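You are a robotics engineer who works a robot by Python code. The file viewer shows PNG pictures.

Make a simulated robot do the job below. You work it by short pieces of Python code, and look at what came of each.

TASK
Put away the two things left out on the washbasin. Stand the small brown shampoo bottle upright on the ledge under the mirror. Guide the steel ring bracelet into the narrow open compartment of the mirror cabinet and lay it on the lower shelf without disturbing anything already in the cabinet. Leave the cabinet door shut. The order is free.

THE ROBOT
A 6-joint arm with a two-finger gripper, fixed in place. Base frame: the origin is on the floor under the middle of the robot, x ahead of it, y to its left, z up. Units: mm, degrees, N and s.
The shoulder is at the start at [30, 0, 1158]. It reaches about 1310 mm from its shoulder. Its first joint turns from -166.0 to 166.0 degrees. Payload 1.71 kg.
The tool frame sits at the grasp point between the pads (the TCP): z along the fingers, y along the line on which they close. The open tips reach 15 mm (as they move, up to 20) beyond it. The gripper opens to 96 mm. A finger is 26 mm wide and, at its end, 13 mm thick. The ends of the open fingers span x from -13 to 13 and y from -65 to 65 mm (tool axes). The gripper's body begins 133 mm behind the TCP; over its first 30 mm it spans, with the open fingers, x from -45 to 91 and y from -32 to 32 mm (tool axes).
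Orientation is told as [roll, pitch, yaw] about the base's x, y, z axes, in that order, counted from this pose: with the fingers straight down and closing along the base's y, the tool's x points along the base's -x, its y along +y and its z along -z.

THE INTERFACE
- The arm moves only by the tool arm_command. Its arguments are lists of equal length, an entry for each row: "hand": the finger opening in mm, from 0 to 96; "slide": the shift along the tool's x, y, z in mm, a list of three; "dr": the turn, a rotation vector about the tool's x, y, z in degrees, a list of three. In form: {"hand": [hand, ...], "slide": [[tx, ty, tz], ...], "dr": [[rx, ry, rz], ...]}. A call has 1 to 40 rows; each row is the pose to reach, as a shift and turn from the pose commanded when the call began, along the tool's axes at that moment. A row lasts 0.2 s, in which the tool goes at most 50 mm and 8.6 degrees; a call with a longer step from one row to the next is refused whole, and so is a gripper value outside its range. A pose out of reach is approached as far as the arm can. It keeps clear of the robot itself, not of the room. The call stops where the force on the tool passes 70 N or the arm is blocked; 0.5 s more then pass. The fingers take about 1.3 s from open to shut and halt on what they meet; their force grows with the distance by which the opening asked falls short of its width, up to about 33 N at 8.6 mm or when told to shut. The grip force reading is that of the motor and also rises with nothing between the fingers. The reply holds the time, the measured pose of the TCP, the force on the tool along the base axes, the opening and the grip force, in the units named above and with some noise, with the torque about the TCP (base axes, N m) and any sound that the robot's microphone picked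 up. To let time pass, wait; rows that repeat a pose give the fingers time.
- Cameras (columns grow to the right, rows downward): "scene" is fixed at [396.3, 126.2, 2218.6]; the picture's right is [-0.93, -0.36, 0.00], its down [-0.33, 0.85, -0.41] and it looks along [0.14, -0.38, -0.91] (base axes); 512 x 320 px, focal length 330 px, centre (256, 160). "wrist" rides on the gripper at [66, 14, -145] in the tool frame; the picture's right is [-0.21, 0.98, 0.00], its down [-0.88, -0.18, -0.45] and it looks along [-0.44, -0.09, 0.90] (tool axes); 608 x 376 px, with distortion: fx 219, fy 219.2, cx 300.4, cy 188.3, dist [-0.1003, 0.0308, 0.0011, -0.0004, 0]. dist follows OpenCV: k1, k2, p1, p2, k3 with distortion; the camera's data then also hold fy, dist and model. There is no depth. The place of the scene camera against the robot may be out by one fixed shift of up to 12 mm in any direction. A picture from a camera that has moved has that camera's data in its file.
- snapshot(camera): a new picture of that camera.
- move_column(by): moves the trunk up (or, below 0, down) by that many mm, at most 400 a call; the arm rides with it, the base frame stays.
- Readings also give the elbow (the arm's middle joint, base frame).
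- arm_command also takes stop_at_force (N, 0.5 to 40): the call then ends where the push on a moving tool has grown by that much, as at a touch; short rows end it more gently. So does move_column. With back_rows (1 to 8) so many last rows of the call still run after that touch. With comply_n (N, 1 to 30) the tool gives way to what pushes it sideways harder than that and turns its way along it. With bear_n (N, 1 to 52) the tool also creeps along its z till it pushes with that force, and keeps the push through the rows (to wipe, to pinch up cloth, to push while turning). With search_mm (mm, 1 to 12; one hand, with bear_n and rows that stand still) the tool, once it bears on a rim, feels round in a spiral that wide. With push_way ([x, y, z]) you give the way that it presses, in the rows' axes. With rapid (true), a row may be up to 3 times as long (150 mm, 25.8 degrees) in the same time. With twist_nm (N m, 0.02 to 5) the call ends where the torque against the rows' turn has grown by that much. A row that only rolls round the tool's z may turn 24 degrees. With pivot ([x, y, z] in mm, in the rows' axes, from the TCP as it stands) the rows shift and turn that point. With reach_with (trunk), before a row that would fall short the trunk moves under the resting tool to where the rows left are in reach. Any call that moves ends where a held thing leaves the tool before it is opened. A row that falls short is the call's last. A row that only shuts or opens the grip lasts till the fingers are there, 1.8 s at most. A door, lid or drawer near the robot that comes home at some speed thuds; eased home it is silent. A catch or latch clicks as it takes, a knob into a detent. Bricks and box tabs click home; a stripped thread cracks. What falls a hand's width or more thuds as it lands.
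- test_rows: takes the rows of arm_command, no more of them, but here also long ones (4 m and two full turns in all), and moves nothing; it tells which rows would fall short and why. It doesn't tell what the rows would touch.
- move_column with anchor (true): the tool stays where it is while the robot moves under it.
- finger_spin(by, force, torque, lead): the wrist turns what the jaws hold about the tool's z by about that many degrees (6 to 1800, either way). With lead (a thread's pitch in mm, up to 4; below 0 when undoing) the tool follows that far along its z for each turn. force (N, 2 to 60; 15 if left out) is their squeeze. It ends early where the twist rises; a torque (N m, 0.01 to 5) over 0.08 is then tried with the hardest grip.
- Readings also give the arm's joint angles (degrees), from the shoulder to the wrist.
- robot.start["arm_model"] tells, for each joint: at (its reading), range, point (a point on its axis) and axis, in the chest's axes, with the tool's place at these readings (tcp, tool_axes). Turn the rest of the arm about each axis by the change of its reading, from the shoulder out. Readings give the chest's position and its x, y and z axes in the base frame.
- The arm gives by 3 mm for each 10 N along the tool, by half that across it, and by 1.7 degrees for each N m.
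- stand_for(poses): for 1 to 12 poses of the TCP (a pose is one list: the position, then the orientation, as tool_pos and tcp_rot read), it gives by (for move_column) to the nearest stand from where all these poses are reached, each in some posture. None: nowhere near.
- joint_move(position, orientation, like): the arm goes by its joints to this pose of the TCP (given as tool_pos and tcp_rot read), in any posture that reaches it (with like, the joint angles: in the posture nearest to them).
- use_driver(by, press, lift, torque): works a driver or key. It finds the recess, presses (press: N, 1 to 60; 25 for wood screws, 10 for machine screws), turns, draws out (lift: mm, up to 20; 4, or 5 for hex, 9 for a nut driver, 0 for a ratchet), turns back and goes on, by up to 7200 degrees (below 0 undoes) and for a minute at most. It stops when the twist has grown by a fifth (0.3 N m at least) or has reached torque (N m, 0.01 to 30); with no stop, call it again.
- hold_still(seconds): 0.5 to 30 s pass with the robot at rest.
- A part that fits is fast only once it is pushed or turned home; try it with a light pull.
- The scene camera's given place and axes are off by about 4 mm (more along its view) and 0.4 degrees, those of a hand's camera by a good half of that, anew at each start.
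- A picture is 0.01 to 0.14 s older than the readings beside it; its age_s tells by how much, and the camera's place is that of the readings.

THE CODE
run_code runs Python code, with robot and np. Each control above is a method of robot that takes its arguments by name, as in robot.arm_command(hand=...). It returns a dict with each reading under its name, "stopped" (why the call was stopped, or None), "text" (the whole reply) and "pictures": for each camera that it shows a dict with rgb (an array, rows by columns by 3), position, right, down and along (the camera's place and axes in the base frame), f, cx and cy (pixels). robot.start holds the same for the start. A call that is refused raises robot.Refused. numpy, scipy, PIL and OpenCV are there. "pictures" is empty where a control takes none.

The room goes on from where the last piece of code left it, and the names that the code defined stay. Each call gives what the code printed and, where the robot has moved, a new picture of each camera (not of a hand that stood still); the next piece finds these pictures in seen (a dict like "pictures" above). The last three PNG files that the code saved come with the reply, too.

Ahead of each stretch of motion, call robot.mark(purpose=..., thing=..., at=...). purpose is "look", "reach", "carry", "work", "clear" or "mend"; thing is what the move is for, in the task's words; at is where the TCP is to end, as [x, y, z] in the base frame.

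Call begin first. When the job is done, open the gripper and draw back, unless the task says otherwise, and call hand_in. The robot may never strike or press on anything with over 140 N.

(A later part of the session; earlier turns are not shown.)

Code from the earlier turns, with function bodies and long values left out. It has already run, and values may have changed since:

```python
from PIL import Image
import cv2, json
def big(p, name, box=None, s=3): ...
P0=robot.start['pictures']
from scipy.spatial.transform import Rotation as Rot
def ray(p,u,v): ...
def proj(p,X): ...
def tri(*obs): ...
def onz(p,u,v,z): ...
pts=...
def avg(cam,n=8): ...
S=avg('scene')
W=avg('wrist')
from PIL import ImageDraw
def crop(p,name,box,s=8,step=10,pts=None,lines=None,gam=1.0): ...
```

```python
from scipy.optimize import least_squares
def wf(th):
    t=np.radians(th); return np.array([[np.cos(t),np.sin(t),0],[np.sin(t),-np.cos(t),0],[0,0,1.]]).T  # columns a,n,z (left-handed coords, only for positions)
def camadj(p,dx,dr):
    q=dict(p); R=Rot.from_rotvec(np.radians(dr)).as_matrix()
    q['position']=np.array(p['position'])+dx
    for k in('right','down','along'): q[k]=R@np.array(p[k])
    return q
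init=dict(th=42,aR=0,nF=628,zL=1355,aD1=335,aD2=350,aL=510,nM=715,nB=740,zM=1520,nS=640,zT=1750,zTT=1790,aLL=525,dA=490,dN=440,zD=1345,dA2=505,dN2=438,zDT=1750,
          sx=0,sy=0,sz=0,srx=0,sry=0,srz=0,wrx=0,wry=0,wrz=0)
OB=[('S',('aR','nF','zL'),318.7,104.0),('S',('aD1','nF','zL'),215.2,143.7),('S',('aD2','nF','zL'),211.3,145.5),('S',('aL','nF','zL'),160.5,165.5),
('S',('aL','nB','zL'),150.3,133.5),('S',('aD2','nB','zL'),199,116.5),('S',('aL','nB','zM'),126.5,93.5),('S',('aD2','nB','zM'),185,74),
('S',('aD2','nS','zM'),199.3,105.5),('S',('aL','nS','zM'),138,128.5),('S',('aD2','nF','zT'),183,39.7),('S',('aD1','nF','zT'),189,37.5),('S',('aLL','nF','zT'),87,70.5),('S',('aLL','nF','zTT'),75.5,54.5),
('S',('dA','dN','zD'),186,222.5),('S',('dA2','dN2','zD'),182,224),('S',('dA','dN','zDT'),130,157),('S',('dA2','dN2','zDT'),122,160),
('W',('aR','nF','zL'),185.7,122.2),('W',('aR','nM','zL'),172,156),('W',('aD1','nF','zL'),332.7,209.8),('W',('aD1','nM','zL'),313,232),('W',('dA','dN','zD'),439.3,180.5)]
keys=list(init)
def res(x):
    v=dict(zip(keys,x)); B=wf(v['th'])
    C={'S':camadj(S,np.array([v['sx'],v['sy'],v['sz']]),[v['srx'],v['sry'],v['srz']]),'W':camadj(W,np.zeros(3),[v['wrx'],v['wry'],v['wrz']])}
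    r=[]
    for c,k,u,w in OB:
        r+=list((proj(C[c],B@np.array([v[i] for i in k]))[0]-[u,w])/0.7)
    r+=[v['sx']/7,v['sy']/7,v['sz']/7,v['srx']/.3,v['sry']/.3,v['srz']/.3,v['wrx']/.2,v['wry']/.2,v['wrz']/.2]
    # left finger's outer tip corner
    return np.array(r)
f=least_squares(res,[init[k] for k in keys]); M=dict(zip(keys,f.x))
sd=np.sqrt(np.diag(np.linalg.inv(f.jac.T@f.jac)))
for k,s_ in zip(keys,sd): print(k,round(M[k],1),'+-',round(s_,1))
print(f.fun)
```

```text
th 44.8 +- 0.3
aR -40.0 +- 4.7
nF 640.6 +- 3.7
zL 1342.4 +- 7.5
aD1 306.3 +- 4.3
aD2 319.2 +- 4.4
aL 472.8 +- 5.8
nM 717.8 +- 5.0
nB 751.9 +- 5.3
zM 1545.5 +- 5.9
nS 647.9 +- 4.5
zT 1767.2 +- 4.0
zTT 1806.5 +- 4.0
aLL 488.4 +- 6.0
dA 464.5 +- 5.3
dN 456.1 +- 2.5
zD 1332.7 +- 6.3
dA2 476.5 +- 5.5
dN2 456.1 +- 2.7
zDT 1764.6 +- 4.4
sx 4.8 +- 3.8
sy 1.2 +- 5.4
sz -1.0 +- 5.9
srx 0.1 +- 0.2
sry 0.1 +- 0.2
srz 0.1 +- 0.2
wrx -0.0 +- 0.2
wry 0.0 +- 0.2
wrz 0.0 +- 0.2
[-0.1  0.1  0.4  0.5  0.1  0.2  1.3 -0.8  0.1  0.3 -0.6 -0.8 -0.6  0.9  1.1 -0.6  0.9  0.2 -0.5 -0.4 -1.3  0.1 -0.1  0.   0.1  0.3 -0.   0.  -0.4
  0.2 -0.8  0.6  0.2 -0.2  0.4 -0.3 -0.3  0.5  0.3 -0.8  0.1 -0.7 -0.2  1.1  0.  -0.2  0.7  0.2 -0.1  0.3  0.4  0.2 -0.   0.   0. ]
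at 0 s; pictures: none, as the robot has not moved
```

```python
B=wf(44.9)
def Wd(a,n,z): return B@np.array([a,n,z],float)
def Lc(X): return B.T@np.array(X,float)
Sc=camadj(S,np.array([M['sx'],M['sy'],M['sz']]),[M['srx'],M['sry'],M['srz']])
for k,(a,b) in pts.items():
    X,e=tri((Sc,a[0]/3,a[1]/3),(W,b[0]/3,b[1]/3)); print(k,Lc(X),e)
def onn(p,u,v,n):
    o,d=ray(p,u,v); o=Lc(o); d=Lc(d); return o+d*(n-o[1])/d[1]
def ona(p,u,v,a):
    o,d=ray(p,u,v); o=Lc(o); d=Lc(d); return o+d*(a-o[0])/d[0]
def onzl(p,u,v,z): return Lc(onz(p,u,v,z))
print('rollon base front',onzl(Sc,181,145,1342),'left',onzl(Sc,173.5,140,1342),'right',onzl(Sc,188,137,1342), 'W',onzl(W,349,236,1342))
print('paste cap',onzl(W,222.5,174,1352),onzl(W,226,168.5,1352),'brush end',onzl(W,242,162,1347))
for z in (790,810,830,850):
    print(z,'brac',onzl(Sc,289,172.4,z),onzl(W,256.8,106.4,z),'wall/basin',onzl(Sc,260,162,z+15),onzl(W,260,138.5,z+15))
print('floor/wall',onzl(Sc,204,231.7,0),onzl(Sc,218,226,0))
print('shower floor',onzl(Sc,207,246,0),onzl(Sc,233,312,0))
print('cam',Lc(Sc['position']),'tcp',Lc(robot.start['tool_pos']),'shoulder',Lc([30,0,1158]))
print('towel bar',tri((Sc,179,199),(W,353,185)), Lc(tri((Sc,179,199),(W,353,185))[0]))
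print('socket',Lc(tri((Sc,316.5,163),(W,222,91))[0]))
```

```text
soap [236.8 661.5 776.3] [1.1, 1.1]
drain [127.6 545.9 667.9] [1.5, 1.5]
brac [  1.6 644.7 793.7] [2.3, 2.3]
cap [-75.9 693.  930.2] [2.2, 2.2]
ledgeR [ -44.1  637.9 1337.9] [1.3, 1.3]
div [ 315.8  646.1 1329.2] [0.6, 0.6]
doorB [ 468.4  456.4 1329.8] [0.0, 0.0]
estop [102.  226.7 192.2] [0.7, 0.7]
blue [ 161.9  650.3 1348.4] [0.3, 0.3]
bristle [ 263.9  651.1 1351.2] [1.7, 1.7]
rollcap [ 390.8  688.5 1437. ] [1.3, 1.3]
spout [114.2 578.1 913.4] [3.3, 3.3]
rollon base front [ 399.8  679.5 1342. ] left [ 414.9  704.4 1342. ] right [ 372.   696.4 1342. ] W [ 383.6  679.4 1342. ]
paste cap [  65.4  692.6 1352. ] [  66.4  677.8 1352. ] brush end [  87.2  650.2 1347. ]
790 brac [  2.3 647.4 790. ] [  0.9 644.8 790. ] wall/basin [106.9 744.4 805. ] [ 80.  753.3 805. ]
810 brac [  7.5 641.  810. ] [  3.1 641.1 810. ] wall/basin [110.7 736.5 825. ] [ 80.6 747.2 825. ]
830 brac [ 12.7 634.7 830. ] [  5.3 637.4 830. ] wall/basin [114.5 728.7 845. ] [ 81.1 741.2 845. ]
850 brac [ 17.9 628.3 850. ] [  7.4 633.7 850. ] wall/basin [118.2 720.9 865. ] [ 81.7 735.1 865. ]
floor/wall [506.9 746.2   0. ] [407.2 744.    0. ]
shower floor [521.5 649.9   0. ] [515.  214.7   0. ]
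cam [ 374.   192.8 2217.6] tcp [ 141.3  521.5 1611.4] shoulder [  21.3   21.2 1158. ]
towel bar (array([ 823.9, -125. ,  950.2]), [1.8, 1.8]) [495.4 670.1 950.2]
socket [-220.3  715.9  548.5]
at 0 s; pictures: none, as the robot has not moved
```

```python
from scipy.spatial.transform import Slerp, RotationSpline
from scipy.interpolate import PchipInterpolator, CubicSpline
TH=44.9
R0=np.diag([-1.,1,-1])
def R_of(rpy): return Rot.from_euler('xyz',rpy,degrees=True).as_matrix()@R0
def rpy_of(R): return Rot.from_matrix(R@R0.T).as_euler('xyz',degrees=True)
def Rw(tilt,yaw=0,spin=0):
    return Rot.from_euler('z',TH-90+yaw,degrees=True).as_matrix()@Rot.from_euler('y',-tilt,degrees=True).as_matrix()@R0@Rot.from_euler('z',spin,degrees=True).as_matrix()
AM=robot.start['arm_model']
ax=np.array(AM['axis'],float); pt=np.array(AM['point'],float)
h=np.array([0.5491,0.8356,0.0086]); h/=np.linalg.norm(h); ax[1]=h; ax[3]=h
CH=dict(p=np.array(robot.start['chest position']),R=np.array(robot.start['chest axes']).T)
def fk(q,full=False):
    R=np.eye(3); t=np.zeros(3); P=[]
    for i in range(7):
        P.append(R@pt[i]+t)
        if i==2: continue
        Ri=Rot.from_rotvec(ax[i]/np.linalg.norm(ax[i])*np.radians(q[i]-AM['at'][i])).as_matrix()
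        t=t+R@(pt[i]-Ri@pt[i]); R=R@Ri
    p=R@np.array(AM['tcp'])+t; Rt=R@np.array(AM['tool_axes']).T
    if full: return [CH['p']+CH['R']@x for x in P]
    return CH['p']+CH['R']@p, CH['R']@Rt
print(fk(AM['at']), fk(AM['at'],True))
def ik(p,R,q0):
    idx=[0,1,3,4,5,6]
    def r(x):
        q=np.zeros(7); q[idx]=x; pp,RR=fk(q)
        return np.r_[pp-p, 5*np.degrees(Rot.from_matrix(RR@R.T).as_rotvec()), 0.05*(x-np.array(q0)[idx])]
    f=least_squares(r,np.array(q0)[idx]); q=np.zeros(7); q[idx]=f.x; return q
ST=dict(p=np.array(robot.start['tool_pos']),R=R_of(robot.start['tcp_rot']),hand=96.,q=np.array(robot.start['joint angles']),last=robot.start)
def plan(wps,vmax=40,wmax=6.5,ramp=2.0):
    """wps: list of (a,n,z,R,hand) in the wall frame; smooth path from the commanded pose"""
    Ps=[ST['p']]+[Wd(*w[:3]) for w in wps]; Rs=[ST['R']]+[w[3] for w in wps]; Hs=[ST['hand']]+[w[4] for w in wps]
    rv=[Rot.from_matrix(ST['R'].T@R).as_rotvec() for R in Rs]
    s=[0]
    for i in range(1,len(Ps)):
        s.append(s[-1]+max(np.linalg.norm(Ps[i]-Ps[i-1])/vmax,np.degrees(Rot.from_matrix(Rs[i-1].T@Rs[i]).magnitude())/wmax,1e-3))
    loc=np.array([Lc(p) for p in Ps])
    fp=PchipInterpolator(s,loc); fr=PchipInterpolator(s,np.array(rv)); fh=PchipInterpolator(s,Hs)
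    u=np.linspace(0,s[-1],600); PP=fp(u); RR=Rot.from_rotvec(fr(u))
    d=np.maximum(np.linalg.norm(np.diff(PP,axis=0),axis=1)/vmax,np.degrees((RR[:-1].inv()*RR[1:]).magnitude())/wmax)+1e-9
    c=np.r_[0,np.cumsum(d)]; L=c[-1]
    N=max(2,int(np.ceil(L+min(ramp,np.sqrt(L*ramp)))))
    tt=np.linspace(0,N,N*20+1); rp=min(ramp,N/2)
    v=np.minimum(1,np.minimum(tt,N-tt)/rp); cs=np.r_[0,np.cumsum((v[1:]+v[:-1])/2)]; cs*=L/cs[-1]
    uu=np.interp(cs[20::20],c,u)
    return [(B@fp(x),ST['R']@Rot.from_rotvec(fr(x)).as_matrix(),float(fh(x))) for x in uu]
def rows(path):
    return dict(hand=[round(float(np.clip(h,0,96)),2) for p,R,h in path],slide=[[round(float(x),2) for x in ST['R'].T@(p-ST['p'])] for p,R,h in path],
      dr=[[round(float(x),3) for x in np.degrees(Rot.from_matrix(ST['R'].T@R).as_rotvec())] for p,R,h in path])
def sim(path,every=1):
    q=ST['q'].copy()
    for i,(p,R,h) in enumerate(path):
        q=ik(p,R,q); J=fk(q,True)
        if i%every==0 or i==len(path)-1: print(i,Lc(p),'q',q,'elb',Lc(J[3]),'wr',Lc(J[5]))
def show(r):
    print('t',r['t'],'stop',r['stopped'],'| tcp',Lc(r['tool_pos']),'rot',r['tcp_rot'],'F(a,n,z)',Lc(r['ft_force']),'M',r['moment'],'w',r['gripper_width'],'gf',r['gripper_force'],'q',r['joint angles'])
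    for l in r['text'].split('\n'):
        if not any(l.startswith(k) for k in('t:','tool_pos','tcp_rot','ft_force','moment','gripper_','joint angles','elbow','trunk travel','chest')): print('  >',l)
def go(path,**kw):
    r=robot.arm_command(**rows(path),**kw)
    ST['last']=r; ST['q']=np.array(r['joint angles']); CH['p']=np.array(r['chest position']); CH['R']=np.array(r['chest axes']).T
    if r['stopped'] or kw.get('comply_n') or kw.get('bear_n'):
        ST['p']=np.array(r['tool_pos']); ST['R']=R_of(r['tcp_rot']); ST['hand']=path[-1][2]
    else:
        ST['p'],ST['R'],ST['hand']=path[-1]
    show(r)
    print('  err',Lc(np.array(r['tool_pos'])-path[-1][0]),np.degrees(Rot.from_matrix(path[-1][1].T@R_of(r['tcp_rot'])).as_rotvec()))
    return r
p1=plan([(95,555,1400,Rw(40,7),96)])
sim(p1)
print(robot.test_rows(**rows(p1))['text'])
p2=plan([(95,555,1400,Rw(40,7),96),(20,565,1200,Rw(45,0),96),(-50,590,965,Rw(45,-7),96)])
sim(p2)
print(robot.test_rows(**rows(p2))['text'])
```

```text
(array([ 443.8, -269.8, 1619. ]), array([[-1., -0.,  0.],
       [-0.,  1., -0.],
       [-0., -0., -1.]])) [array([ 30.3,  -0.2, 980.2]), array([  30.3,   -0.2, 1158.2]), array([  25.8,    2.7, 1307.9]), array([  15.5,    9.6, 1657.1]), array([ 356.6, -214.5, 1871. ]), array([ 440.1, -269.4, 1871. ]), array([ 441.1, -269.5, 1806. ])]
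0 [ 140.   522.5 1605.5] q [ 31.9  -0.5   0.   62.3   0.2  87.3 -30.8] elb [  20.4   17.6 1657.4] wr [ 138.2  517.6 1857.5]
1 [ 136.1  525.2 1587.9] q [ 32.7  -2.7   0.   66.5   0.8  82.  -28.7] elb [  16.3   -1.3 1656.9] wr [ 128.4  506.8 1839.1]
2 [ 131.   529.  1564.4] q [ 33.7  -5.5   0.   72.    1.6  74.9 -25.8] elb [  11.8  -25.7 1655.1] wr [ 116.5  492.  1813.3]
3 [ 125.8  532.7 1540.9] q [ 34.6  -8.2   0.   77.3   2.3  67.8 -23. ] elb [   8.3  -48.9 1652.3] wr [ 106.   477.  1785.9]
4 [ 120.7  536.4 1517.4] q [ 35.4 -10.8   0.   82.6   2.8  60.7 -20. ] elb [   5.5  -70.8 1648.6] wr [  97.   462.  1757.1]
5 [ 115.6  540.1 1494. ] q [ 36.  -13.2   0.   87.7   3.1  53.4 -16.8] elb [   3.3  -91.  1644.2] wr [  89.6  447.2 1726.8]
6 [ 110.4  543.8 1470.5] q [ 36.5 -15.4   0.   92.7   3.1  46.1 -13.3] elb [   1.5 -109.5 1639.5] wr [  83.7  432.8 1695.1]
7 [ 105.3  547.6 1447. ] q [ 36.8 -17.4   0.   97.6   2.6  38.8  -9.2] elb [  -0.1 -125.8 1634.7] wr [  79.3  419.1 1662.2]
8 [ 100.1  551.3 1423.5] q [ 37.  -19.    0.  102.4   1.2  31.3  -4.2] elb [  -1.7 -139.6 1630.2] wr [  76.5  406.1 1628.2]
9 [  96.3  554.1 1405.9] q [ 36.9 -20.1   0.  105.8  -0.9  25.6   0.7] elb [  -3.  -148.  1627.1] wr [  75.5  397.1 1601.9]
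10 [  95.  555. 1400.] q [ 36.9 -20.4   0.  106.9  -2.   23.7   2.7] elb [  -3.5 -150.4 1626.2] wr [  75.3  394.2 1593.1]
would fall short: row 5, 6, 7, 8, 9, 10, 11 (row 5: the arm would meet the robot's body; short by 11.0 mm and 3.0 degrees; another posture of the arm reaches the last pose; with reach_with the robot looks for a place from which the rows are in reach)
0 [ 141.2  522.4 1608.4] q [ 31.8  -0.3   0.   61.9   0.2  87.6 -30.7] elb [  20.7   18.7 1657.4] wr [ 139.1  517.4 1860.4]
1 [ 140.7  525.  1599.1] q [ 32.3  -2.2   0.   64.9   1.1  83.  -28.2] elb [  17.1    2.5 1657.1] wr [ 131.7  506.  1850.2]
2 [ 139.2  528.5 1585.2] q [ 33.   -4.8   0.   69.1   2.   76.7 -24.9] elb [  12.5  -19.7 1655.6] wr [ 122.3  490.3 1833.7]
3 [ 136.9  532.  1569.6] q [ 33.6  -7.5   0.   73.7   2.7  70.1 -21.7] elb [   8.4  -42.3 1653.2] wr [ 113.7  474.4 1813.8]
4 [ 133.7  535.6 1551.9] q [ 34.2 -10.2   0.   78.5   3.3  63.2 -18.4] elb [   4.7  -64.9 1649.6] wr [ 105.8  458.5 1790.2]
5 [ 129.3  539.2 1531.6] q [ 34.7 -12.8   0.   83.6   3.5  56.  -15. ] elb [   1.4  -87.  1645.1] wr [  98.7  442.8 1762.4]
6 [ 123.6  542.9 1507.8] q [ 35.2 -15.3   0.   89.    3.4  48.4 -11.3] elb [  -1.3 -108.1 1639.8] wr [  92.3  427.7 1729.8]
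7 [ 116.2  546.9 1478.9] q [ 35.7 -17.6   0.   94.8   2.7  40.3  -7.2] elb [  -3.3 -127.4 1634.1] wr [  86.4  413.6 1690.6]
8 [ 106.5  551.1 1442.7] q [ 36.2 -19.5   0.  101.    1.   31.7  -2.4] elb [  -4.3 -142.9 1628.9] wr [  80.8  401.6 1643.9]
9 [  96.4  554.6 1405.3] q [ 36.8 -20.3   0.  106.3  -1.5  24.6   2.1] elb [  -3.7 -150.1 1626.3] wr [  75.9  394.8 1599.1]
10 [  85.   557.1 1368.3] q [ 37.7 -20.4   0.  110.7  -4.1  18.8   5.5] elb [  -1.  -151.1 1626.1] wr [  69.4  391.4 1557.5]
11 [  71.4  558.9 1332. ] q [ 39.2 -20.    0.  114.6  -5.6  13.2   7. ] elb [   3.7 -148.7 1627.2] wr [  59.4  388.8 1517.6]
12 [  56.9  560.3 1296. ] q [ 40.9 -19.2   0.  118.2  -6.7   7.7   7.8] elb [   9.4 -141.9 1629.8] wr [  48.2  386.8 1478.6]
13 [  42.3  561.8 1260. ] q [ 42.7 -17.7   0.  121.4  -9.4   2.3   9.9] elb [  15.  -130.  1633.9] wr [  36.6  385.8 1440.3]
14 [  28.4  563.6 1223.8] q [ 44.4 -15.5   0.  124.1  -1.7  -3.1   1.7] elb [  19.8 -112.  1639.3] wr [  25.8  385.9 1402.6]
15 [  15.7  565.9 1187.2] q [ 45.8 -12.6   0.  126.3  -1.2  -8.4   1. ] elb [  22.6  -87.2 1645.4] wr [  17.1  387.5 1365.2]
16 [   3.8  568.8 1150.3] q [ 47.1  -9.    0.  128.   -0.9 -13.9   0.6] elb [  24.   -56.1 1651.3] wr [   8.9  390.1 1327.9]
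17 [  -7.8  572.3 1113.4] q [ 48.3  -4.7   0.  129.3  -0.8 -19.6   0.4] elb [  23.6  -19.1 1655.8] wr [   0.9  393.3 1290.7]
18 [ -19.   576.2 1076.5] q [ 49.4   0.2   0.  130.1  -0.6 -25.3   0.2] elb [  21.3   23.1 1657.4] wr [  -6.8  397.3 1253.5]
19 [ -29.8  580.4 1039.4] q [ 50.5   5.5   0.  130.3  -0.5 -30.9   0.1] elb [  16.9   69.3 1655.1] wr [ -14.2  401.9 1216.5]
20 [ -40.1  585.1 1002.2] q [ 51.4  11.2   0.  130.1  -0.4 -36.2   0.1] elb [  10.7  117.8 1647.9] wr [ -21.4  407.2 1179.7]
21 [-47.6 588.7 974.3] q [ 52.1  15.6   0.  129.5  -0.3 -39.9   0. ] elb [   5.   154.7 1639.1] wr [ -26.5  411.6 1152.3]
22 [-50. 590. 965.] q [ 52.3  17.1   0.  129.3  -0.2 -41.1   0. ] elb [   3.   166.9 1635.5] wr [ -28.2  413.1 1143.2]
would fall short: row 5, 6, 7, 8, 9, 10, 11, 12, 13, 14, 15, 16, 17, 18, 19, 20, 21, 22, 23 (row 5: the arm would meet the robot's body; short by 7.0 mm and 2.0 degrees; the last pose is in reach with the trunk moved by -50.0 mm; with reach_with the robot looks for a place from which the rows are in reach)
at 0 s; pictures: scene, wrist
```

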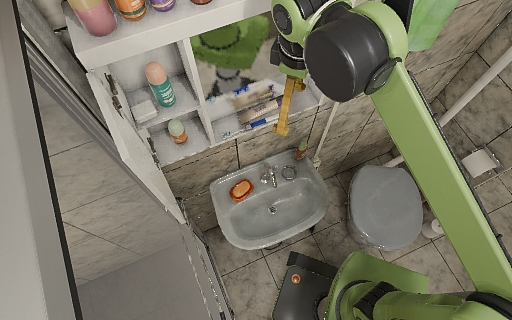

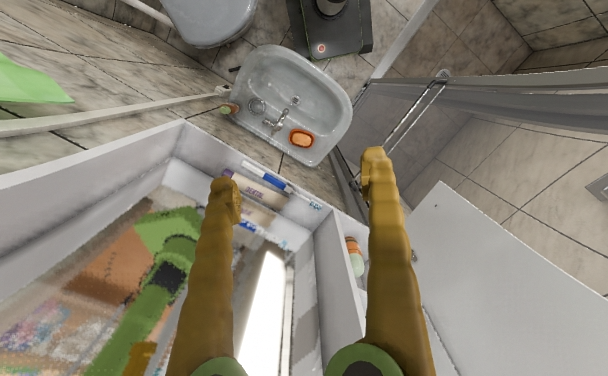

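```python
# calibrate the model's tool against the reading
p_,R_=fk(AM['at'])
OFF=R_.T@(ST['p']-p_); DR=R_.T@ST['R']; print(OFF)
fk0=fk
def fk(q,full=False):
    if full: return fk0(q,True)
    p,R=fk0(q); return p+R@OFF,R@DR
def test(poses):
    path=[(Wd(*w[:3]),w[3],96) for w in poses]
    t=robot.test_rows(**rows(path))['text']
    q=ST['q'].copy()
    for p,R,h in path: q=ik(p,R,q)
    return q,t
for z in (1500,1400,1300,1200):
  for n,tl in ((600,15),(600,30),(600,45)):
    q,t=test([(141,600,1600,Rw(10,10)),(20,n,z,Rw(tl,0))])
    print(z,n,tl,q,t[:200])
tips=[ST['p']+ST['R']@np.array([x,y,15]) for x in(-13,13) for y in (-65,-48,48,65)]
crop(Sc,'a.png',(250,40,330,150),9,pts=tips+[fk0(AM['at'])[0]])
crop(W,'b.png',(190,130,430,260),5,pts=tips)
crop(S,'c.png',(260,180,512,320),6)
```

```text
[-24.3   0.1   8. ]
1500 600 15 [45.3 -6.9  0.  80.6  0.1 60.7 -0.2] every row is in reach
1500 600 30 [ 45.3 -14.2   0.   90.2   0.2  43.5  -0.3] every row is in reach
1500 600 45 [ 45.4 -20.5   0.   99.7   0.5  25.3  -0.6] would fall short: row 2 (row 2: the arm would meet the robot's body; short by 70.0 mm and 17.0 degrees; another posture of the arm reaches the last pose; with reach_with the robot looks for a place fr
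1400 600 15 [45.3 -7.7  0.  91.8  0.1 50.4 -0.3] every row is in reach
1400 600 30 [ 45.3 -14.6   0.  100.9   0.2  33.2  -0.4] every row is in reach
1400 600 45 [ 45.4 -20.2   0.  109.9   0.8  14.8  -0.9] would fall short: row 2 (row 2: the arm would meet the robot's body; short by 96.0 mm and 15.0 degrees; another posture of the arm reaches the last pose; with reach_with the robot looks for a place fr
1300 600 15 [ 45.3  -6.4   0.  101.1   0.1  39.8  -0.3] every row is in reach
1300 600 30 [ 45.3 -12.8   0.  110.    0.4  22.3  -0.5] every row is in reach
1300 600 45 [ 45.3 -17.4   0.  118.6   2.8   3.3  -3. ] every row is in reach
1200 600 15 [ 45.3  -2.8   0.  108.7   0.2  28.6  -0.3] every row is in reach
1200 600 30 [ 45.3  -8.2   0.  117.3   0.7  10.4  -0.9] every row is in reach
1200 600 45 [ 45.4 -11.3   0.  125.4  -1.2  -9.7   1. ] every row is in reach
at 0 s; pictures: scene, wrist, a.png, b.png, c.png
```

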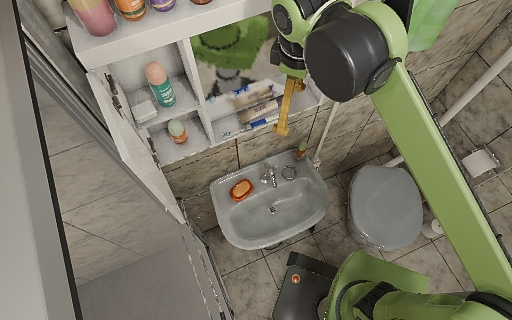

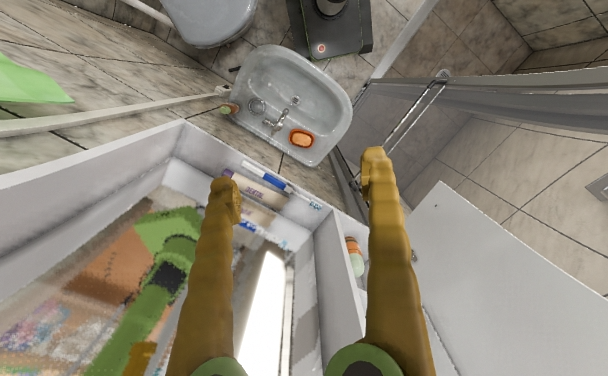

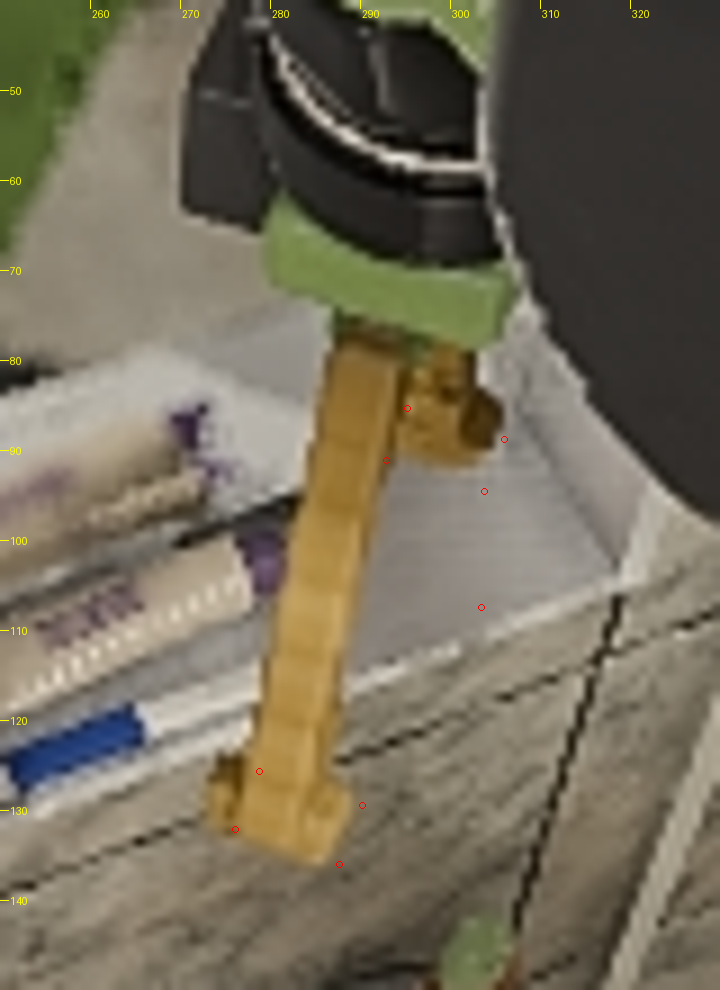

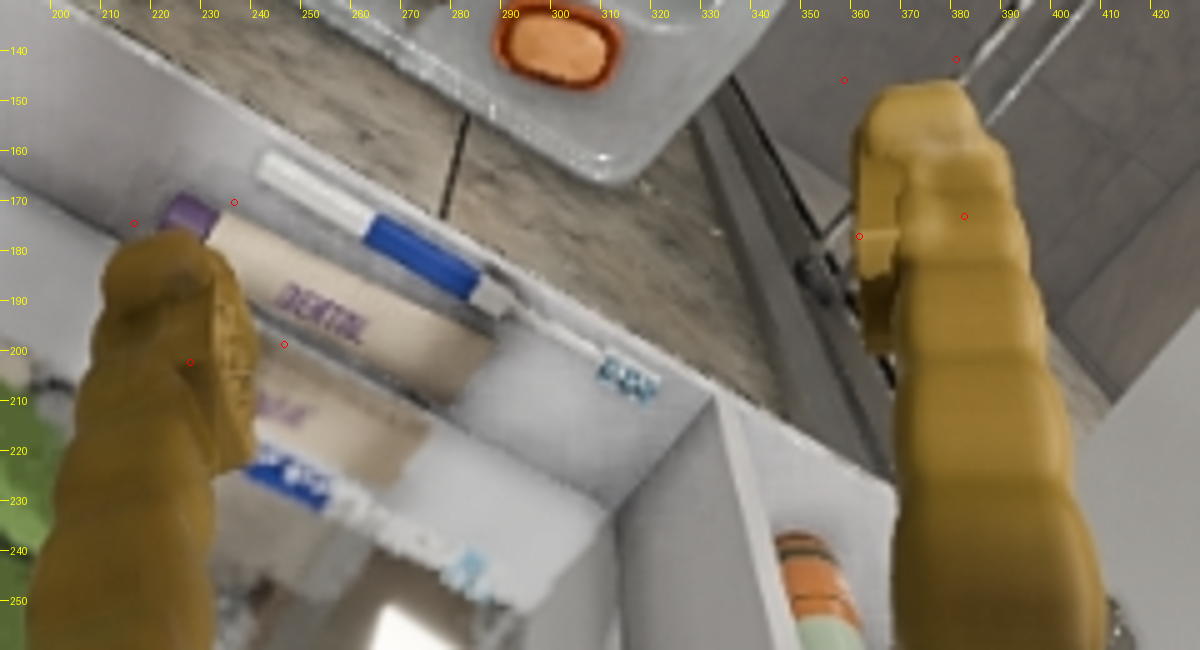

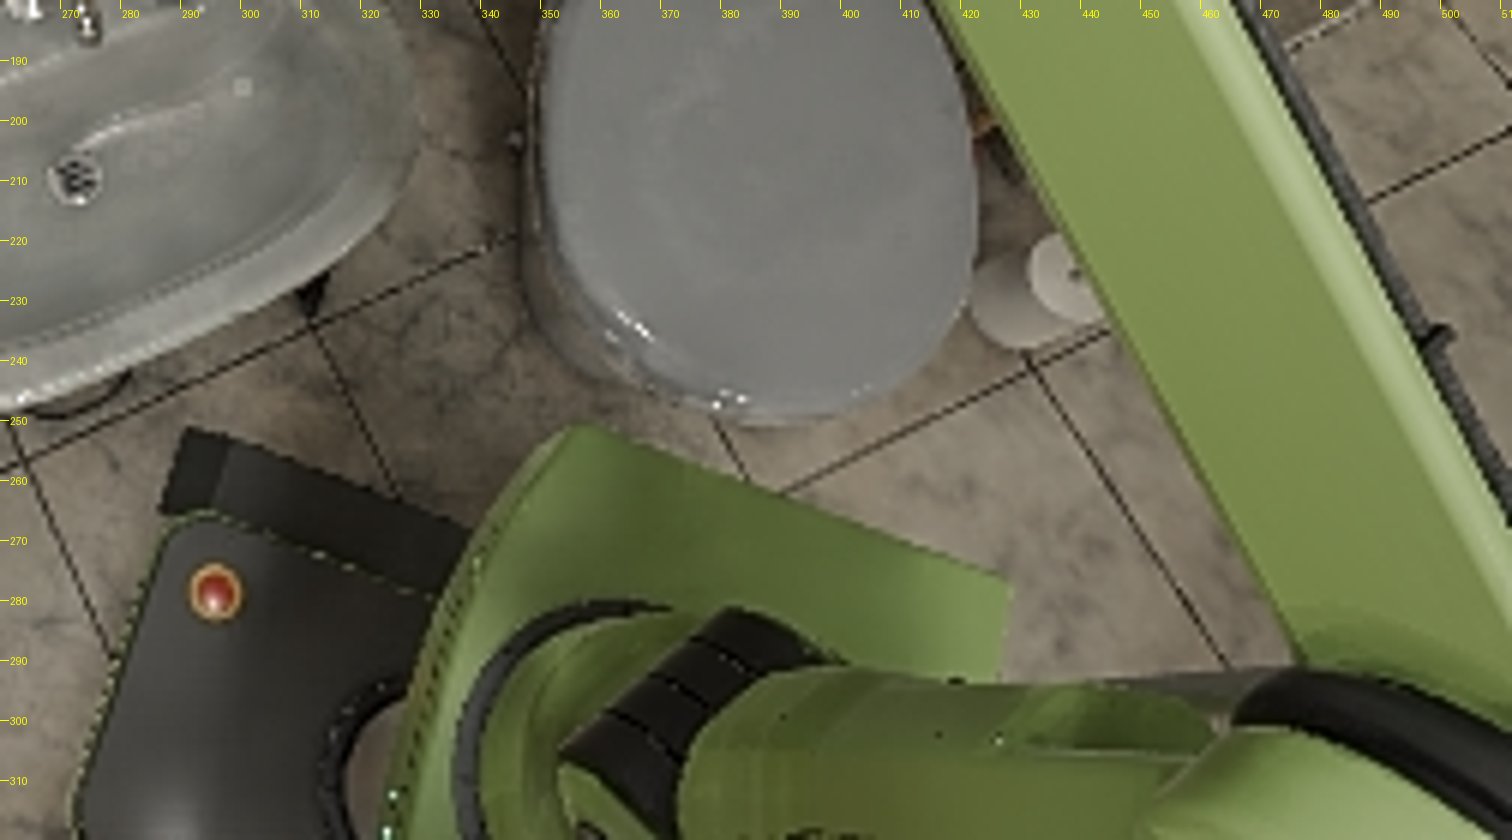

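```python
def tipbox(p,R,h):
    return np.array([Lc(p+R@np.array([x,s*y,z])) for x in(-13,13) for s in(-1,1) for y in (h/2,h/2+17) for z in (15,-20)])
p1=plan([(155,585,1410,Rw(30,13),96)])
print([round(tipbox(*w)[:,1].max()) for w in p1])
t=robot.test_rows(**rows(p1))['text']; print(t)
if 'every row' in t:
    robot.mark(purpose='reach',thing='small brown shampoo bottle',at=list(Wd(-76,690,860)))
    r=go(p1)
    W1=avg('wrist'); S1=avg('scene',2)
    crop(W1,'a.png',(0,0,608,376),3,step=20)
```

```text
[579, 584, 590, 596, 602, 608, 613, 617, 618]
every row is in reach
t 3.0 stop None | tcp [ 155.7  583.2 1409.6] rot [0.0, -29.8, -32.2] F(a,n,z) [ 0.3 -0.1 -0.7] M [0.02, -0.01, 0.01] w 96.0 gf 0.1 q [33.3, -15.1, 0.0, 90.6, 1.3, 59.5, -1.5]
  > joints allow a turn about the tool's z of: [170.0, -170.0]
  err [ 0.7 -1.8 -0.4] [0.  0.2 0.1]
at 3 s; pictures: scene, wrist, a.png
```

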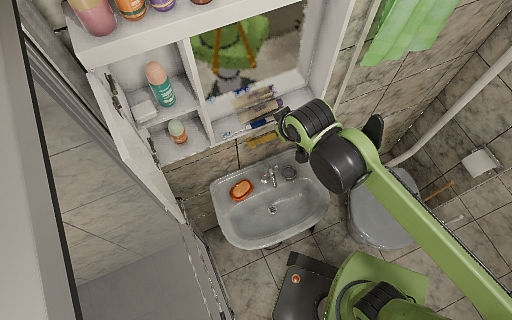

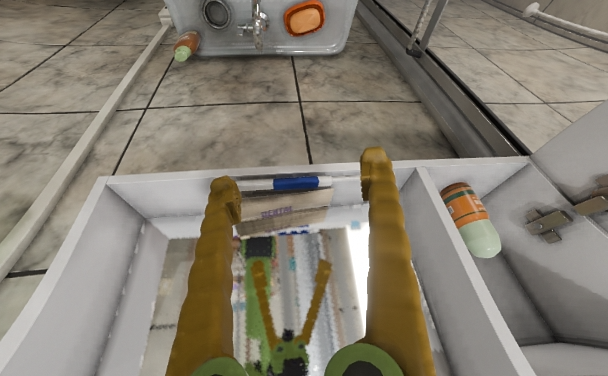

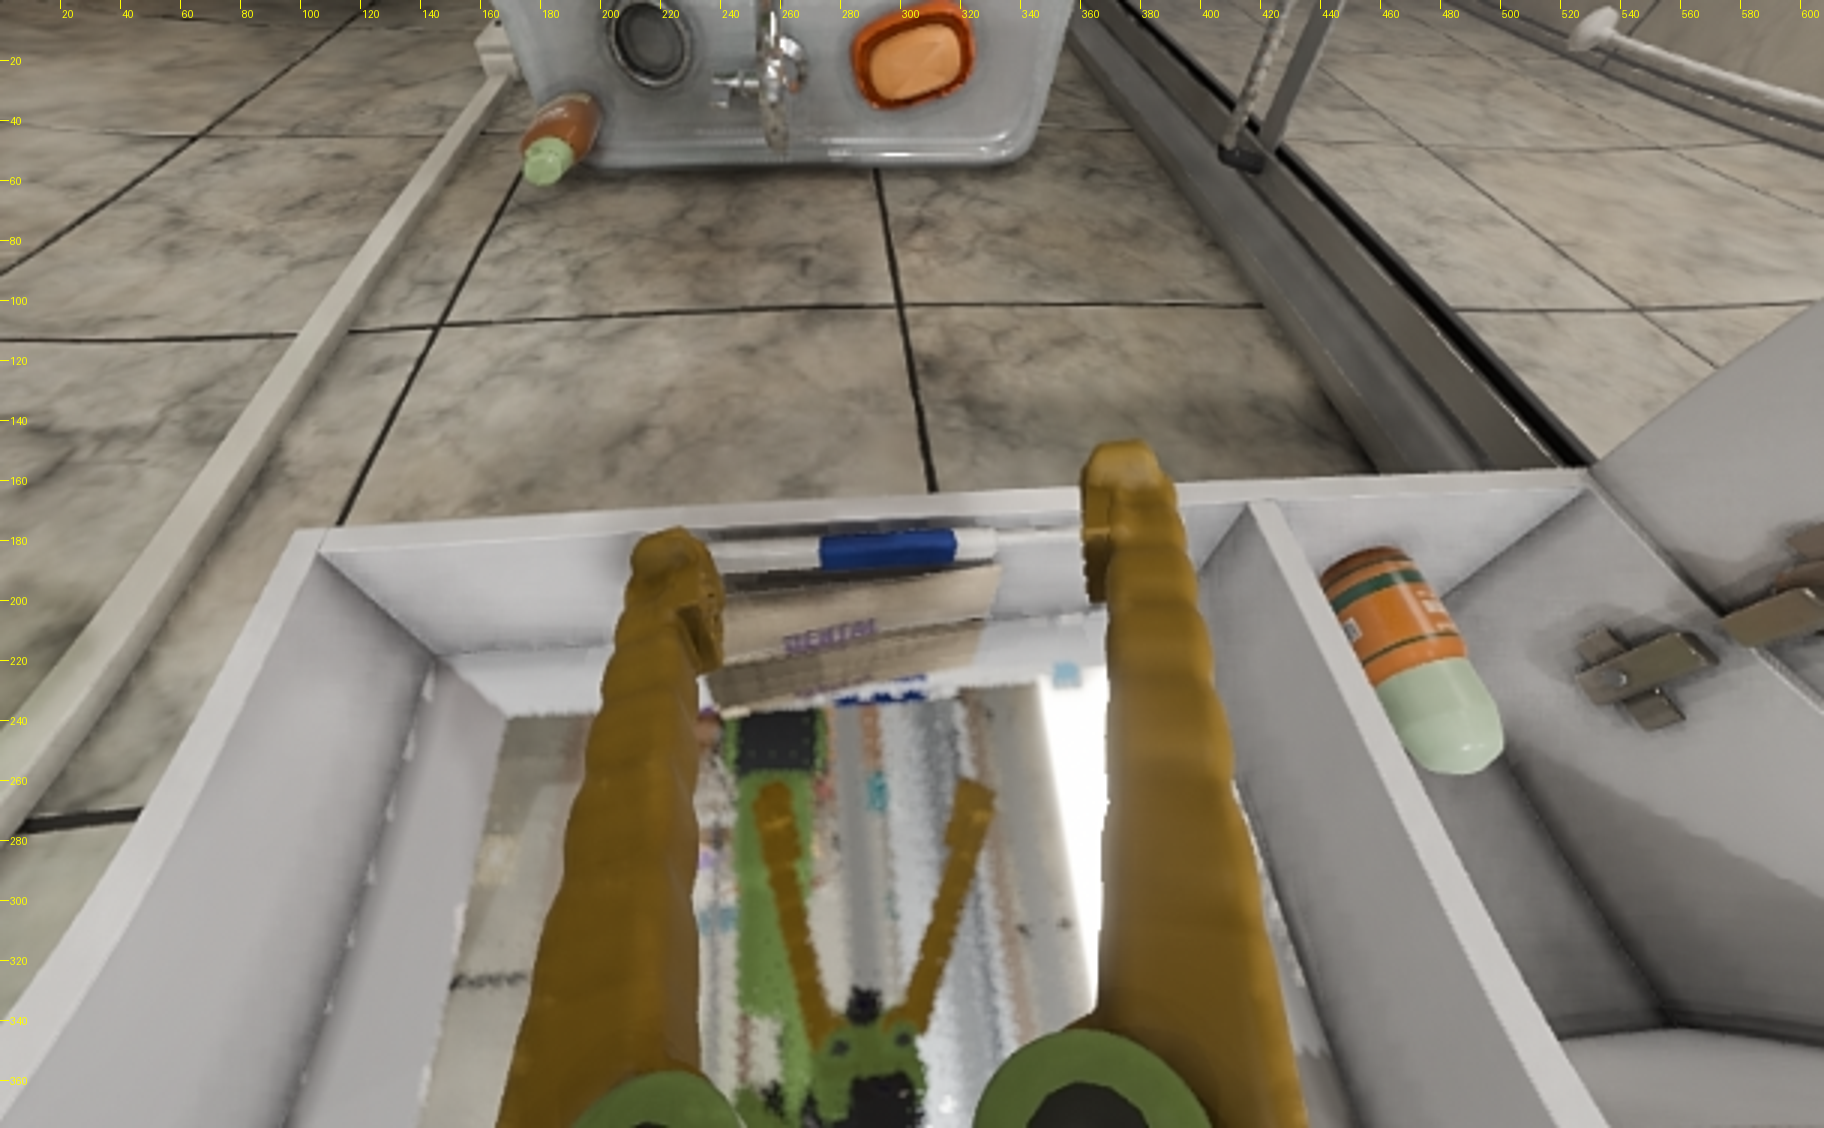

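```python
print(ST['last']['text'])
print(Lc(fk(ST['q'])[0]), [Lc(x) for x in fk(ST['q'],True)])
crop(W1,'a.png',(390,140,608,290),7,gam=1.3)
crop(W1,'b.png',(80,160,220,260),9,gam=1.3)
crop(W1,'c.png',(155,0,275,75),12)
```

```text
t: 3.0
tool_pos: [521.9, -303.2, 1409.6]
tcp_rot: [0.0, -29.8, -32.2]
ft_force: [0.1, 0.3, -0.7]
moment: [0.02, -0.01, 0.01]
gripper_width: 96.0
gripper_force: 0.1
joint angles: [33.3, -15.1, 0.0, 90.6, 1.3, 59.5, -1.5]
elbow: [-76.2, 68.8, 1640.3]
joints allow a turn about the tool's z of: [170.0, -170.0]
trunk travel left (down, up): [-325.0, 65.0]
chest position: [18.3, -0.2, 1157.8]
chest axes: [[0.9999, 0.0001, -0.0155], [-0.0001, 1.0, 0.0], [0.0155, 0.0, 0.9999]]
[ 130.7  518.  1469.1] [array([ 21.3,  21.5, 980.2]), array([  21.3,   21.5, 1158.2]), array([  13.2,  -16.7, 1302.8]), array([  -5.3, -105.9, 1640.2]), array([  86.7,  334.6, 1739.6]), array([ 106.5,  429. , 1713.4]), array([ 111.2,  445.6, 1650.7])]
at 3 s; pictures: a.png, b.png, c.png
```

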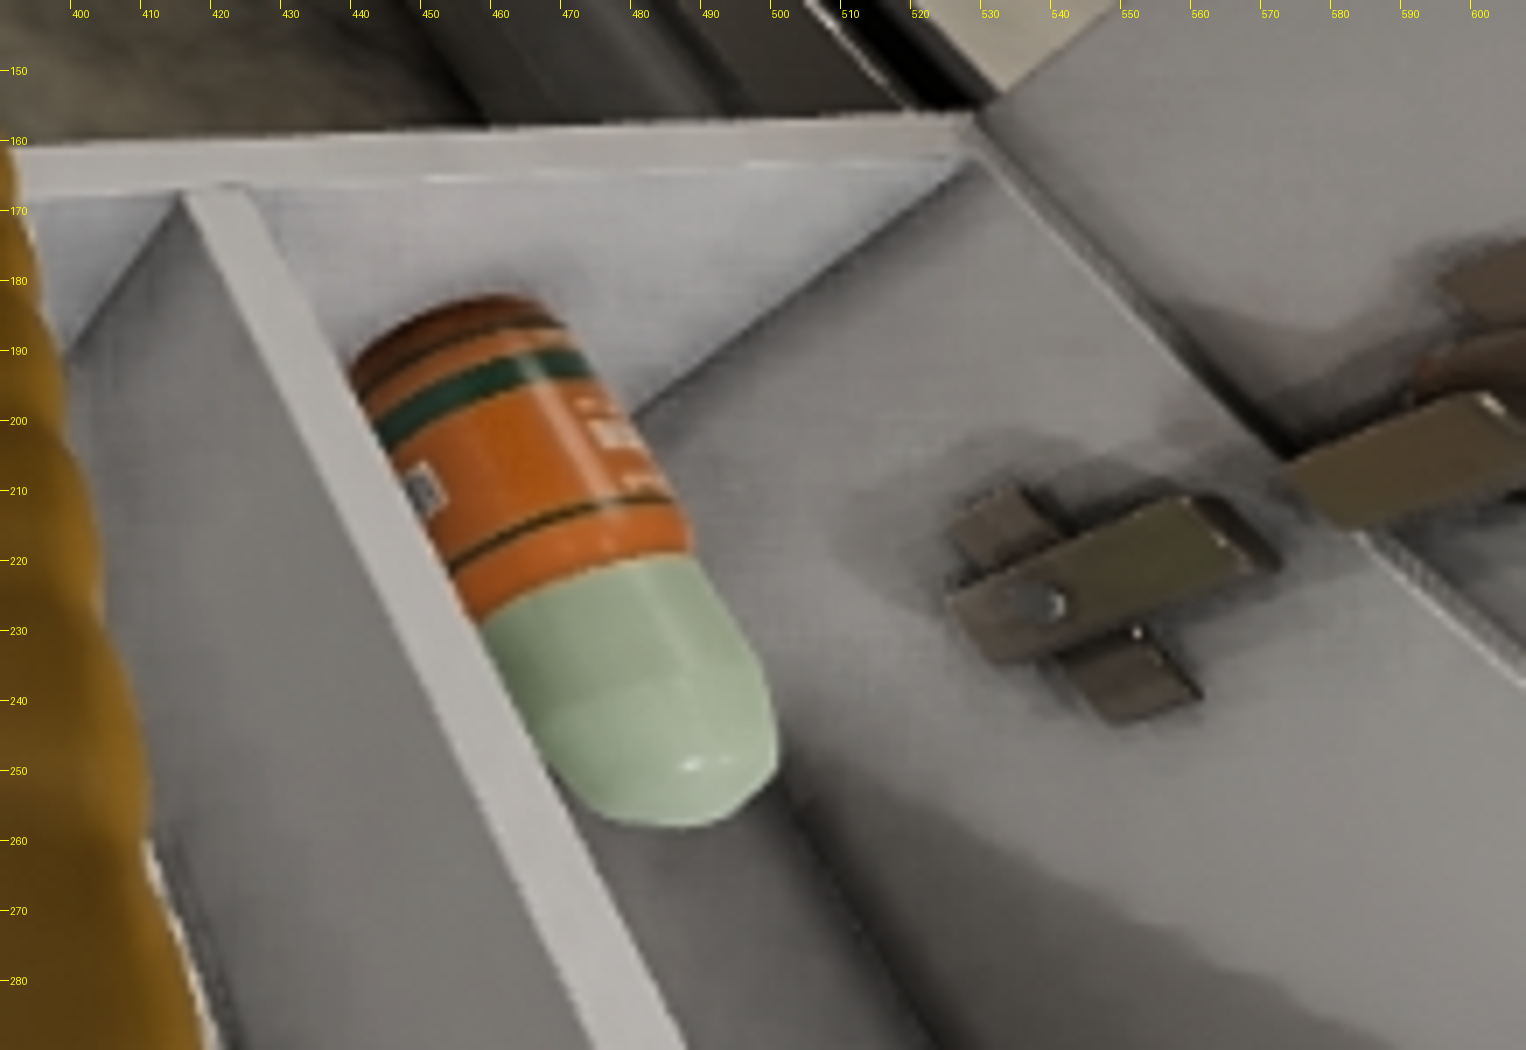

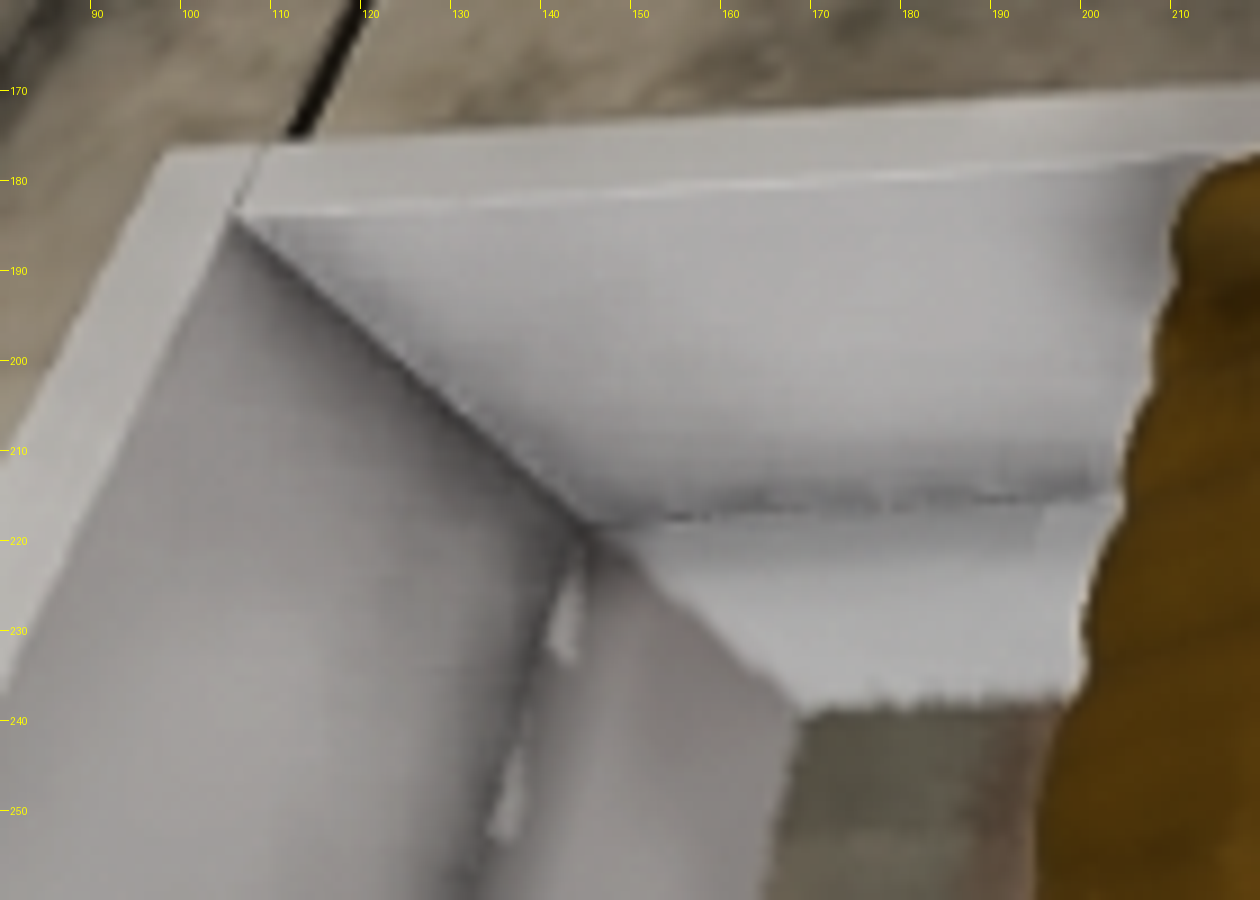

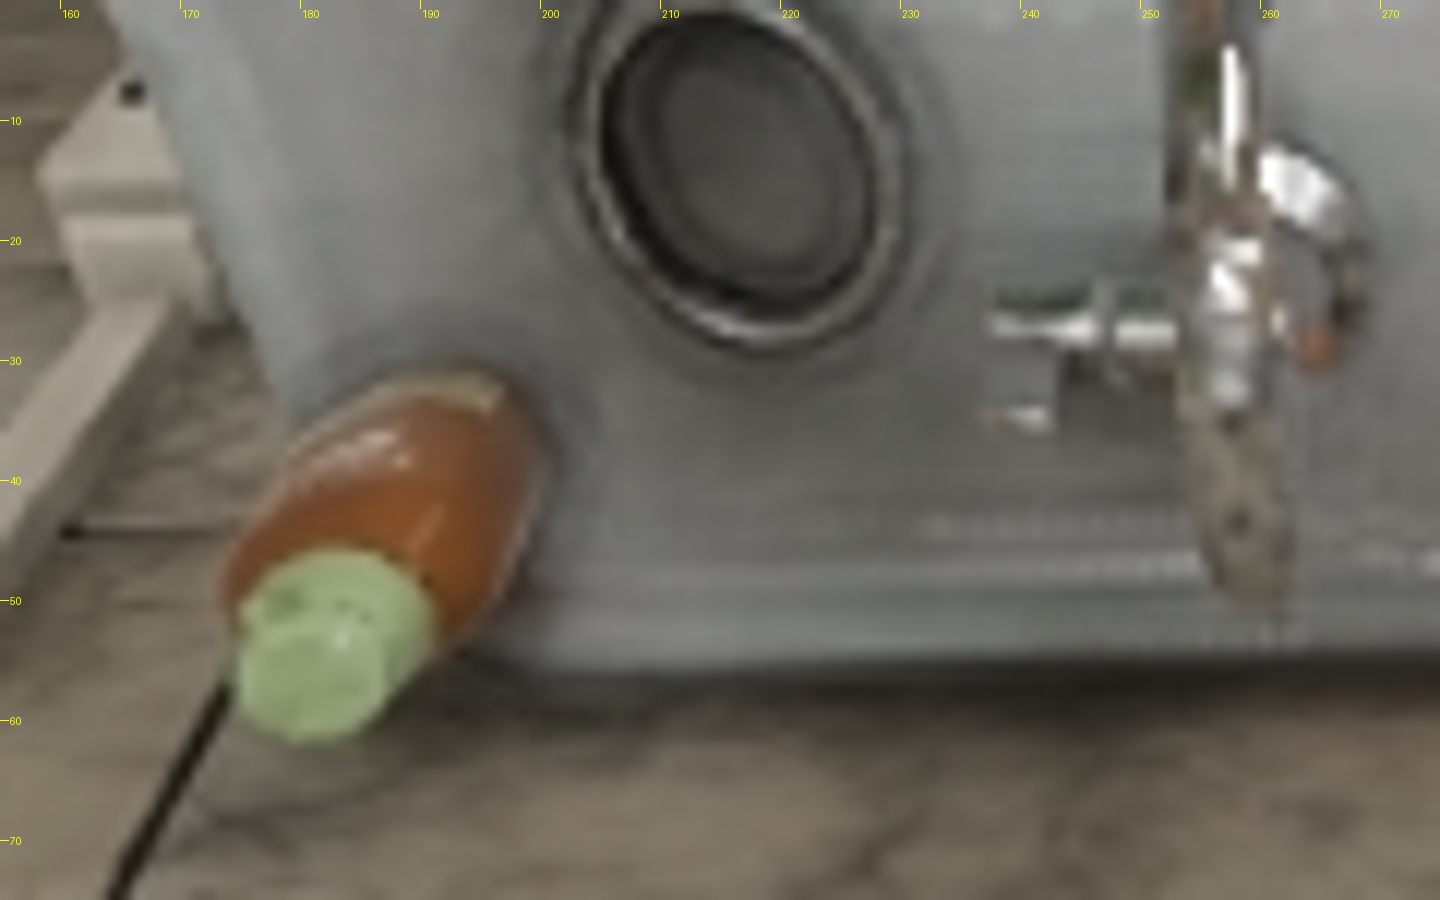

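```python
def wadj(p,v):
    Rc=np.stack([p['right'],p['down'],p['along']],1)
    return camadj(p,Rc@np.array([v['wx'],v['wy'],v['wz']]),Rc@np.array([v['wrx'],v['wry'],v['wrz']]))
def sadj(p,v): return camadj(p,np.array([v['sx'],v['sy'],v['sz']]),[v['srx'],v['sry'],v['srz']])
VIEWS={'S':S,'W':W,'W1':W1}
init.update(M); init.update(wx=0,wy=0,wz=0,zBot=1328,aRR=-55,zMu=1530,nq=720,bA=0,bN=644,bZ=800,cA=-76,cN=693,cZ=925,rA=392,rN=695,rZ=1430,sA=237,sN=661,sZ=800)
OB2=OB+[('W1',('aR','nF','zL'),105.8,184.0),('W1',('aR','nM','zL'),145,218.5),('W1',('aRR','nF','zBot'),98,176.3),('W1',('aD1','nF','zL'),416,167.7),('W1',('aD2','nF','zL'),424.8,166.5),
('W1',('aL','nF','zL'),529,162.5),('W1',('aL','nB','zMu'),556,342.5),('W1',('aL','nq','zL'),481,199.5),('W1',('aR','nMM','zL'),169,240),('W',('aR','nMM','zL'),161.7,184.5),
('S',('bA','bN','bZ'),289,172.4),('W',('bA','bN','bZ'),256.8,106.4),('W1',('bA','bN','bZ'),216.7,13.7),
('S',('cA','cN','cZ'),303.5,144.7),('W',('cA','cN','cZ'),223.6,110.2),('W1',('cA','cN','cZ'),181,56.6),
('S',('sA','sN','sZ'),241.3,189.7),('W',('sA','sN','sZ'),301.3,138.7),('W1',('sA','sN','sZ'),305,20),
('S',('rA','rN','rZ'),175.7,126.8),('W',('rA','rN','rZ'),357.3,269.5),('W1',('rA','rN','rZ'),484.5,243.5)]
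TIPOBS=[(ST0p:=np.array(robot.start['tool_pos']))+R_of(robot.start['tcp_rot'])@np.array([0,63,12]),(280.7,134.2)]
def bundle(OB,init,verbose=True,extra=None):
    keys=list(init)
    def res(x):
        v=dict(zip(keys,x)); Bm=wf(v['th']); v['nMM']=2*v['nM']-v['nF']
        C={k:(sadj(p,v) if k[0]=='S' else wadj(p,v)) for k,p in VIEWS.items()}
        r=[]
        for c,k,u,w in OB:
            r+=list((proj(C[c],Bm@np.array([v[i] for i in k]))[0]-[u,w])/0.7)
        r+=[v['sx']/7,v['sy']/7,v['sz']/7,v['srx']/.3,v['sry']/.3,v['srz']/.3,v['wrx']/.2,v['wry']/.2,v['wrz']/.2,v['wx']/1.5,v['wy']/1.5,v['wz']/2]
        r+=list((proj(C['S'],TIPOBS[0])[0]-TIPOBS[1])/1.2)
        if extra: r+=list(extra(v,C,Bm))
        return np.array(r)
    f=least_squares(res,[init[k] for k in keys],loss='soft_l1',f_scale=2); m=dict(zip(keys,f.x))
    sd=np.sqrt(np.diag(np.linalg.pinv(f.jac.T@f.jac)))
    if verbose:
        print(', '.join(f'{k}={m[k]:.1f}({s_:.1f})' for k,s_ in zip(keys,sd)))
        for i,o in enumerate(OB):
            e=f.fun[2*i:2*i+2]*0.7
            if np.abs(e).max()>1.2: print('  big',o,e)
    return m
M=bundle(OB2,init)
W1c=wadj(W1,M); Sc=sadj(S,M); Wc=wadj(W,M)
# ring outline in W1
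for uv in [(202.7,10),(230.2,17),(219,29.3),(208,24),(226,3)]:
    X=onzl(W1c,*uv,M['bZ']); print('ring r',np.hypot(X[0]-M['bA'],X[1]-M['bN']))
for uv in [(458.5,228.5),(488.7,219.5),(440,193.5),(467,183)]:
    o,d=ray(W1c,*uv); o=Lc(o); d=Lc(d); dd=d[:2]/np.linalg.norm(d[:2]); c=np.array([M['rA'],M['rN']])-o[:2]; print('rollon r',dd[0]*c[1]-dd[1]*c[0])
print('hinge',[ona(W1c,*uv,M['aL']-2) for uv in[(534,209),(525.5,215),(550,243.5),(561.5,239.5)]],[ona(W1c,*uv,M['aL']-12) for uv in[(525,225),(532,234.5),(559,211),(568,223)]])
```

```text
th=44.7(0.2), aR=-36.2(3.4), nF=631.3(1.4), zL=1358.7(1.9), aD1=298.7(2.9), aD2=311.0(3.1), aL=462.0(3.9), nM=706.5(1.6), nB=742.6(2.0), zM=1554.6(3.2), nS=640.9(2.6), zT=1774.1(3.1), zTT=1812.6(3.4), aLL=476.3(3.7), dA=453.9(3.5), dN=453.3(2.0), zD=1344.8(4.1), dA2=465.7(3.5), dN2=453.5(2.3), zDT=1768.7(4.0), sx=-0.1(2.8), sy=-8.1(3.6), sz=-5.9(5.1), srx=0.2(0.1), sry=0.0(0.2), srz=-0.1(0.2), wrx=0.1(0.1), wry=-0.2(0.2), wrz=-0.0(0.1), wx=0.8(1.4), wy=-2.0(1.4), wz=-2.8(1.8), zBot=1347.2(2.2), aRR=-49.6(3.8), zMu=1547.9(2.1), nq=719.3(2.3), bA=2.6(6.5), bN=640.6(6.8), bZ=806.5(25.9), cA=-86.3(7.4), cN=701.4(6.8), cZ=910.2(18.0), rA=385.5(3.4), rN=682.9(2.0), rZ=1439.7(2.0), sA=234.1(4.0), sN=651.7(5.1), sZ=814.2(16.8)
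ring r 35.6293035361808
ring r 32.860197363679305
ring r 36.525544424963975
ring r 37.58972075126493
ring r 35.91657650365418
rollon r -21.212015472202012
rollon r 14.048375096291494
rollon r -21.47170223258675
rollon r 15.076767571957504
hinge [array([ 460. ,  664.7, 1409.1]), array([ 460. ,  677.9, 1410.8]), array([ 460. ,  675.9, 1450.5]), array([ 460. ,  663.2, 1450.2])] [array([ 450. ,  679.2, 1423.8]), array([ 450. ,  679.2, 1436.8]), array([ 450. ,  638.9, 1425.1]), array([ 450. ,  640.6, 1438.9])]
at 3 s; pictures: none, as the robot has not moved
```

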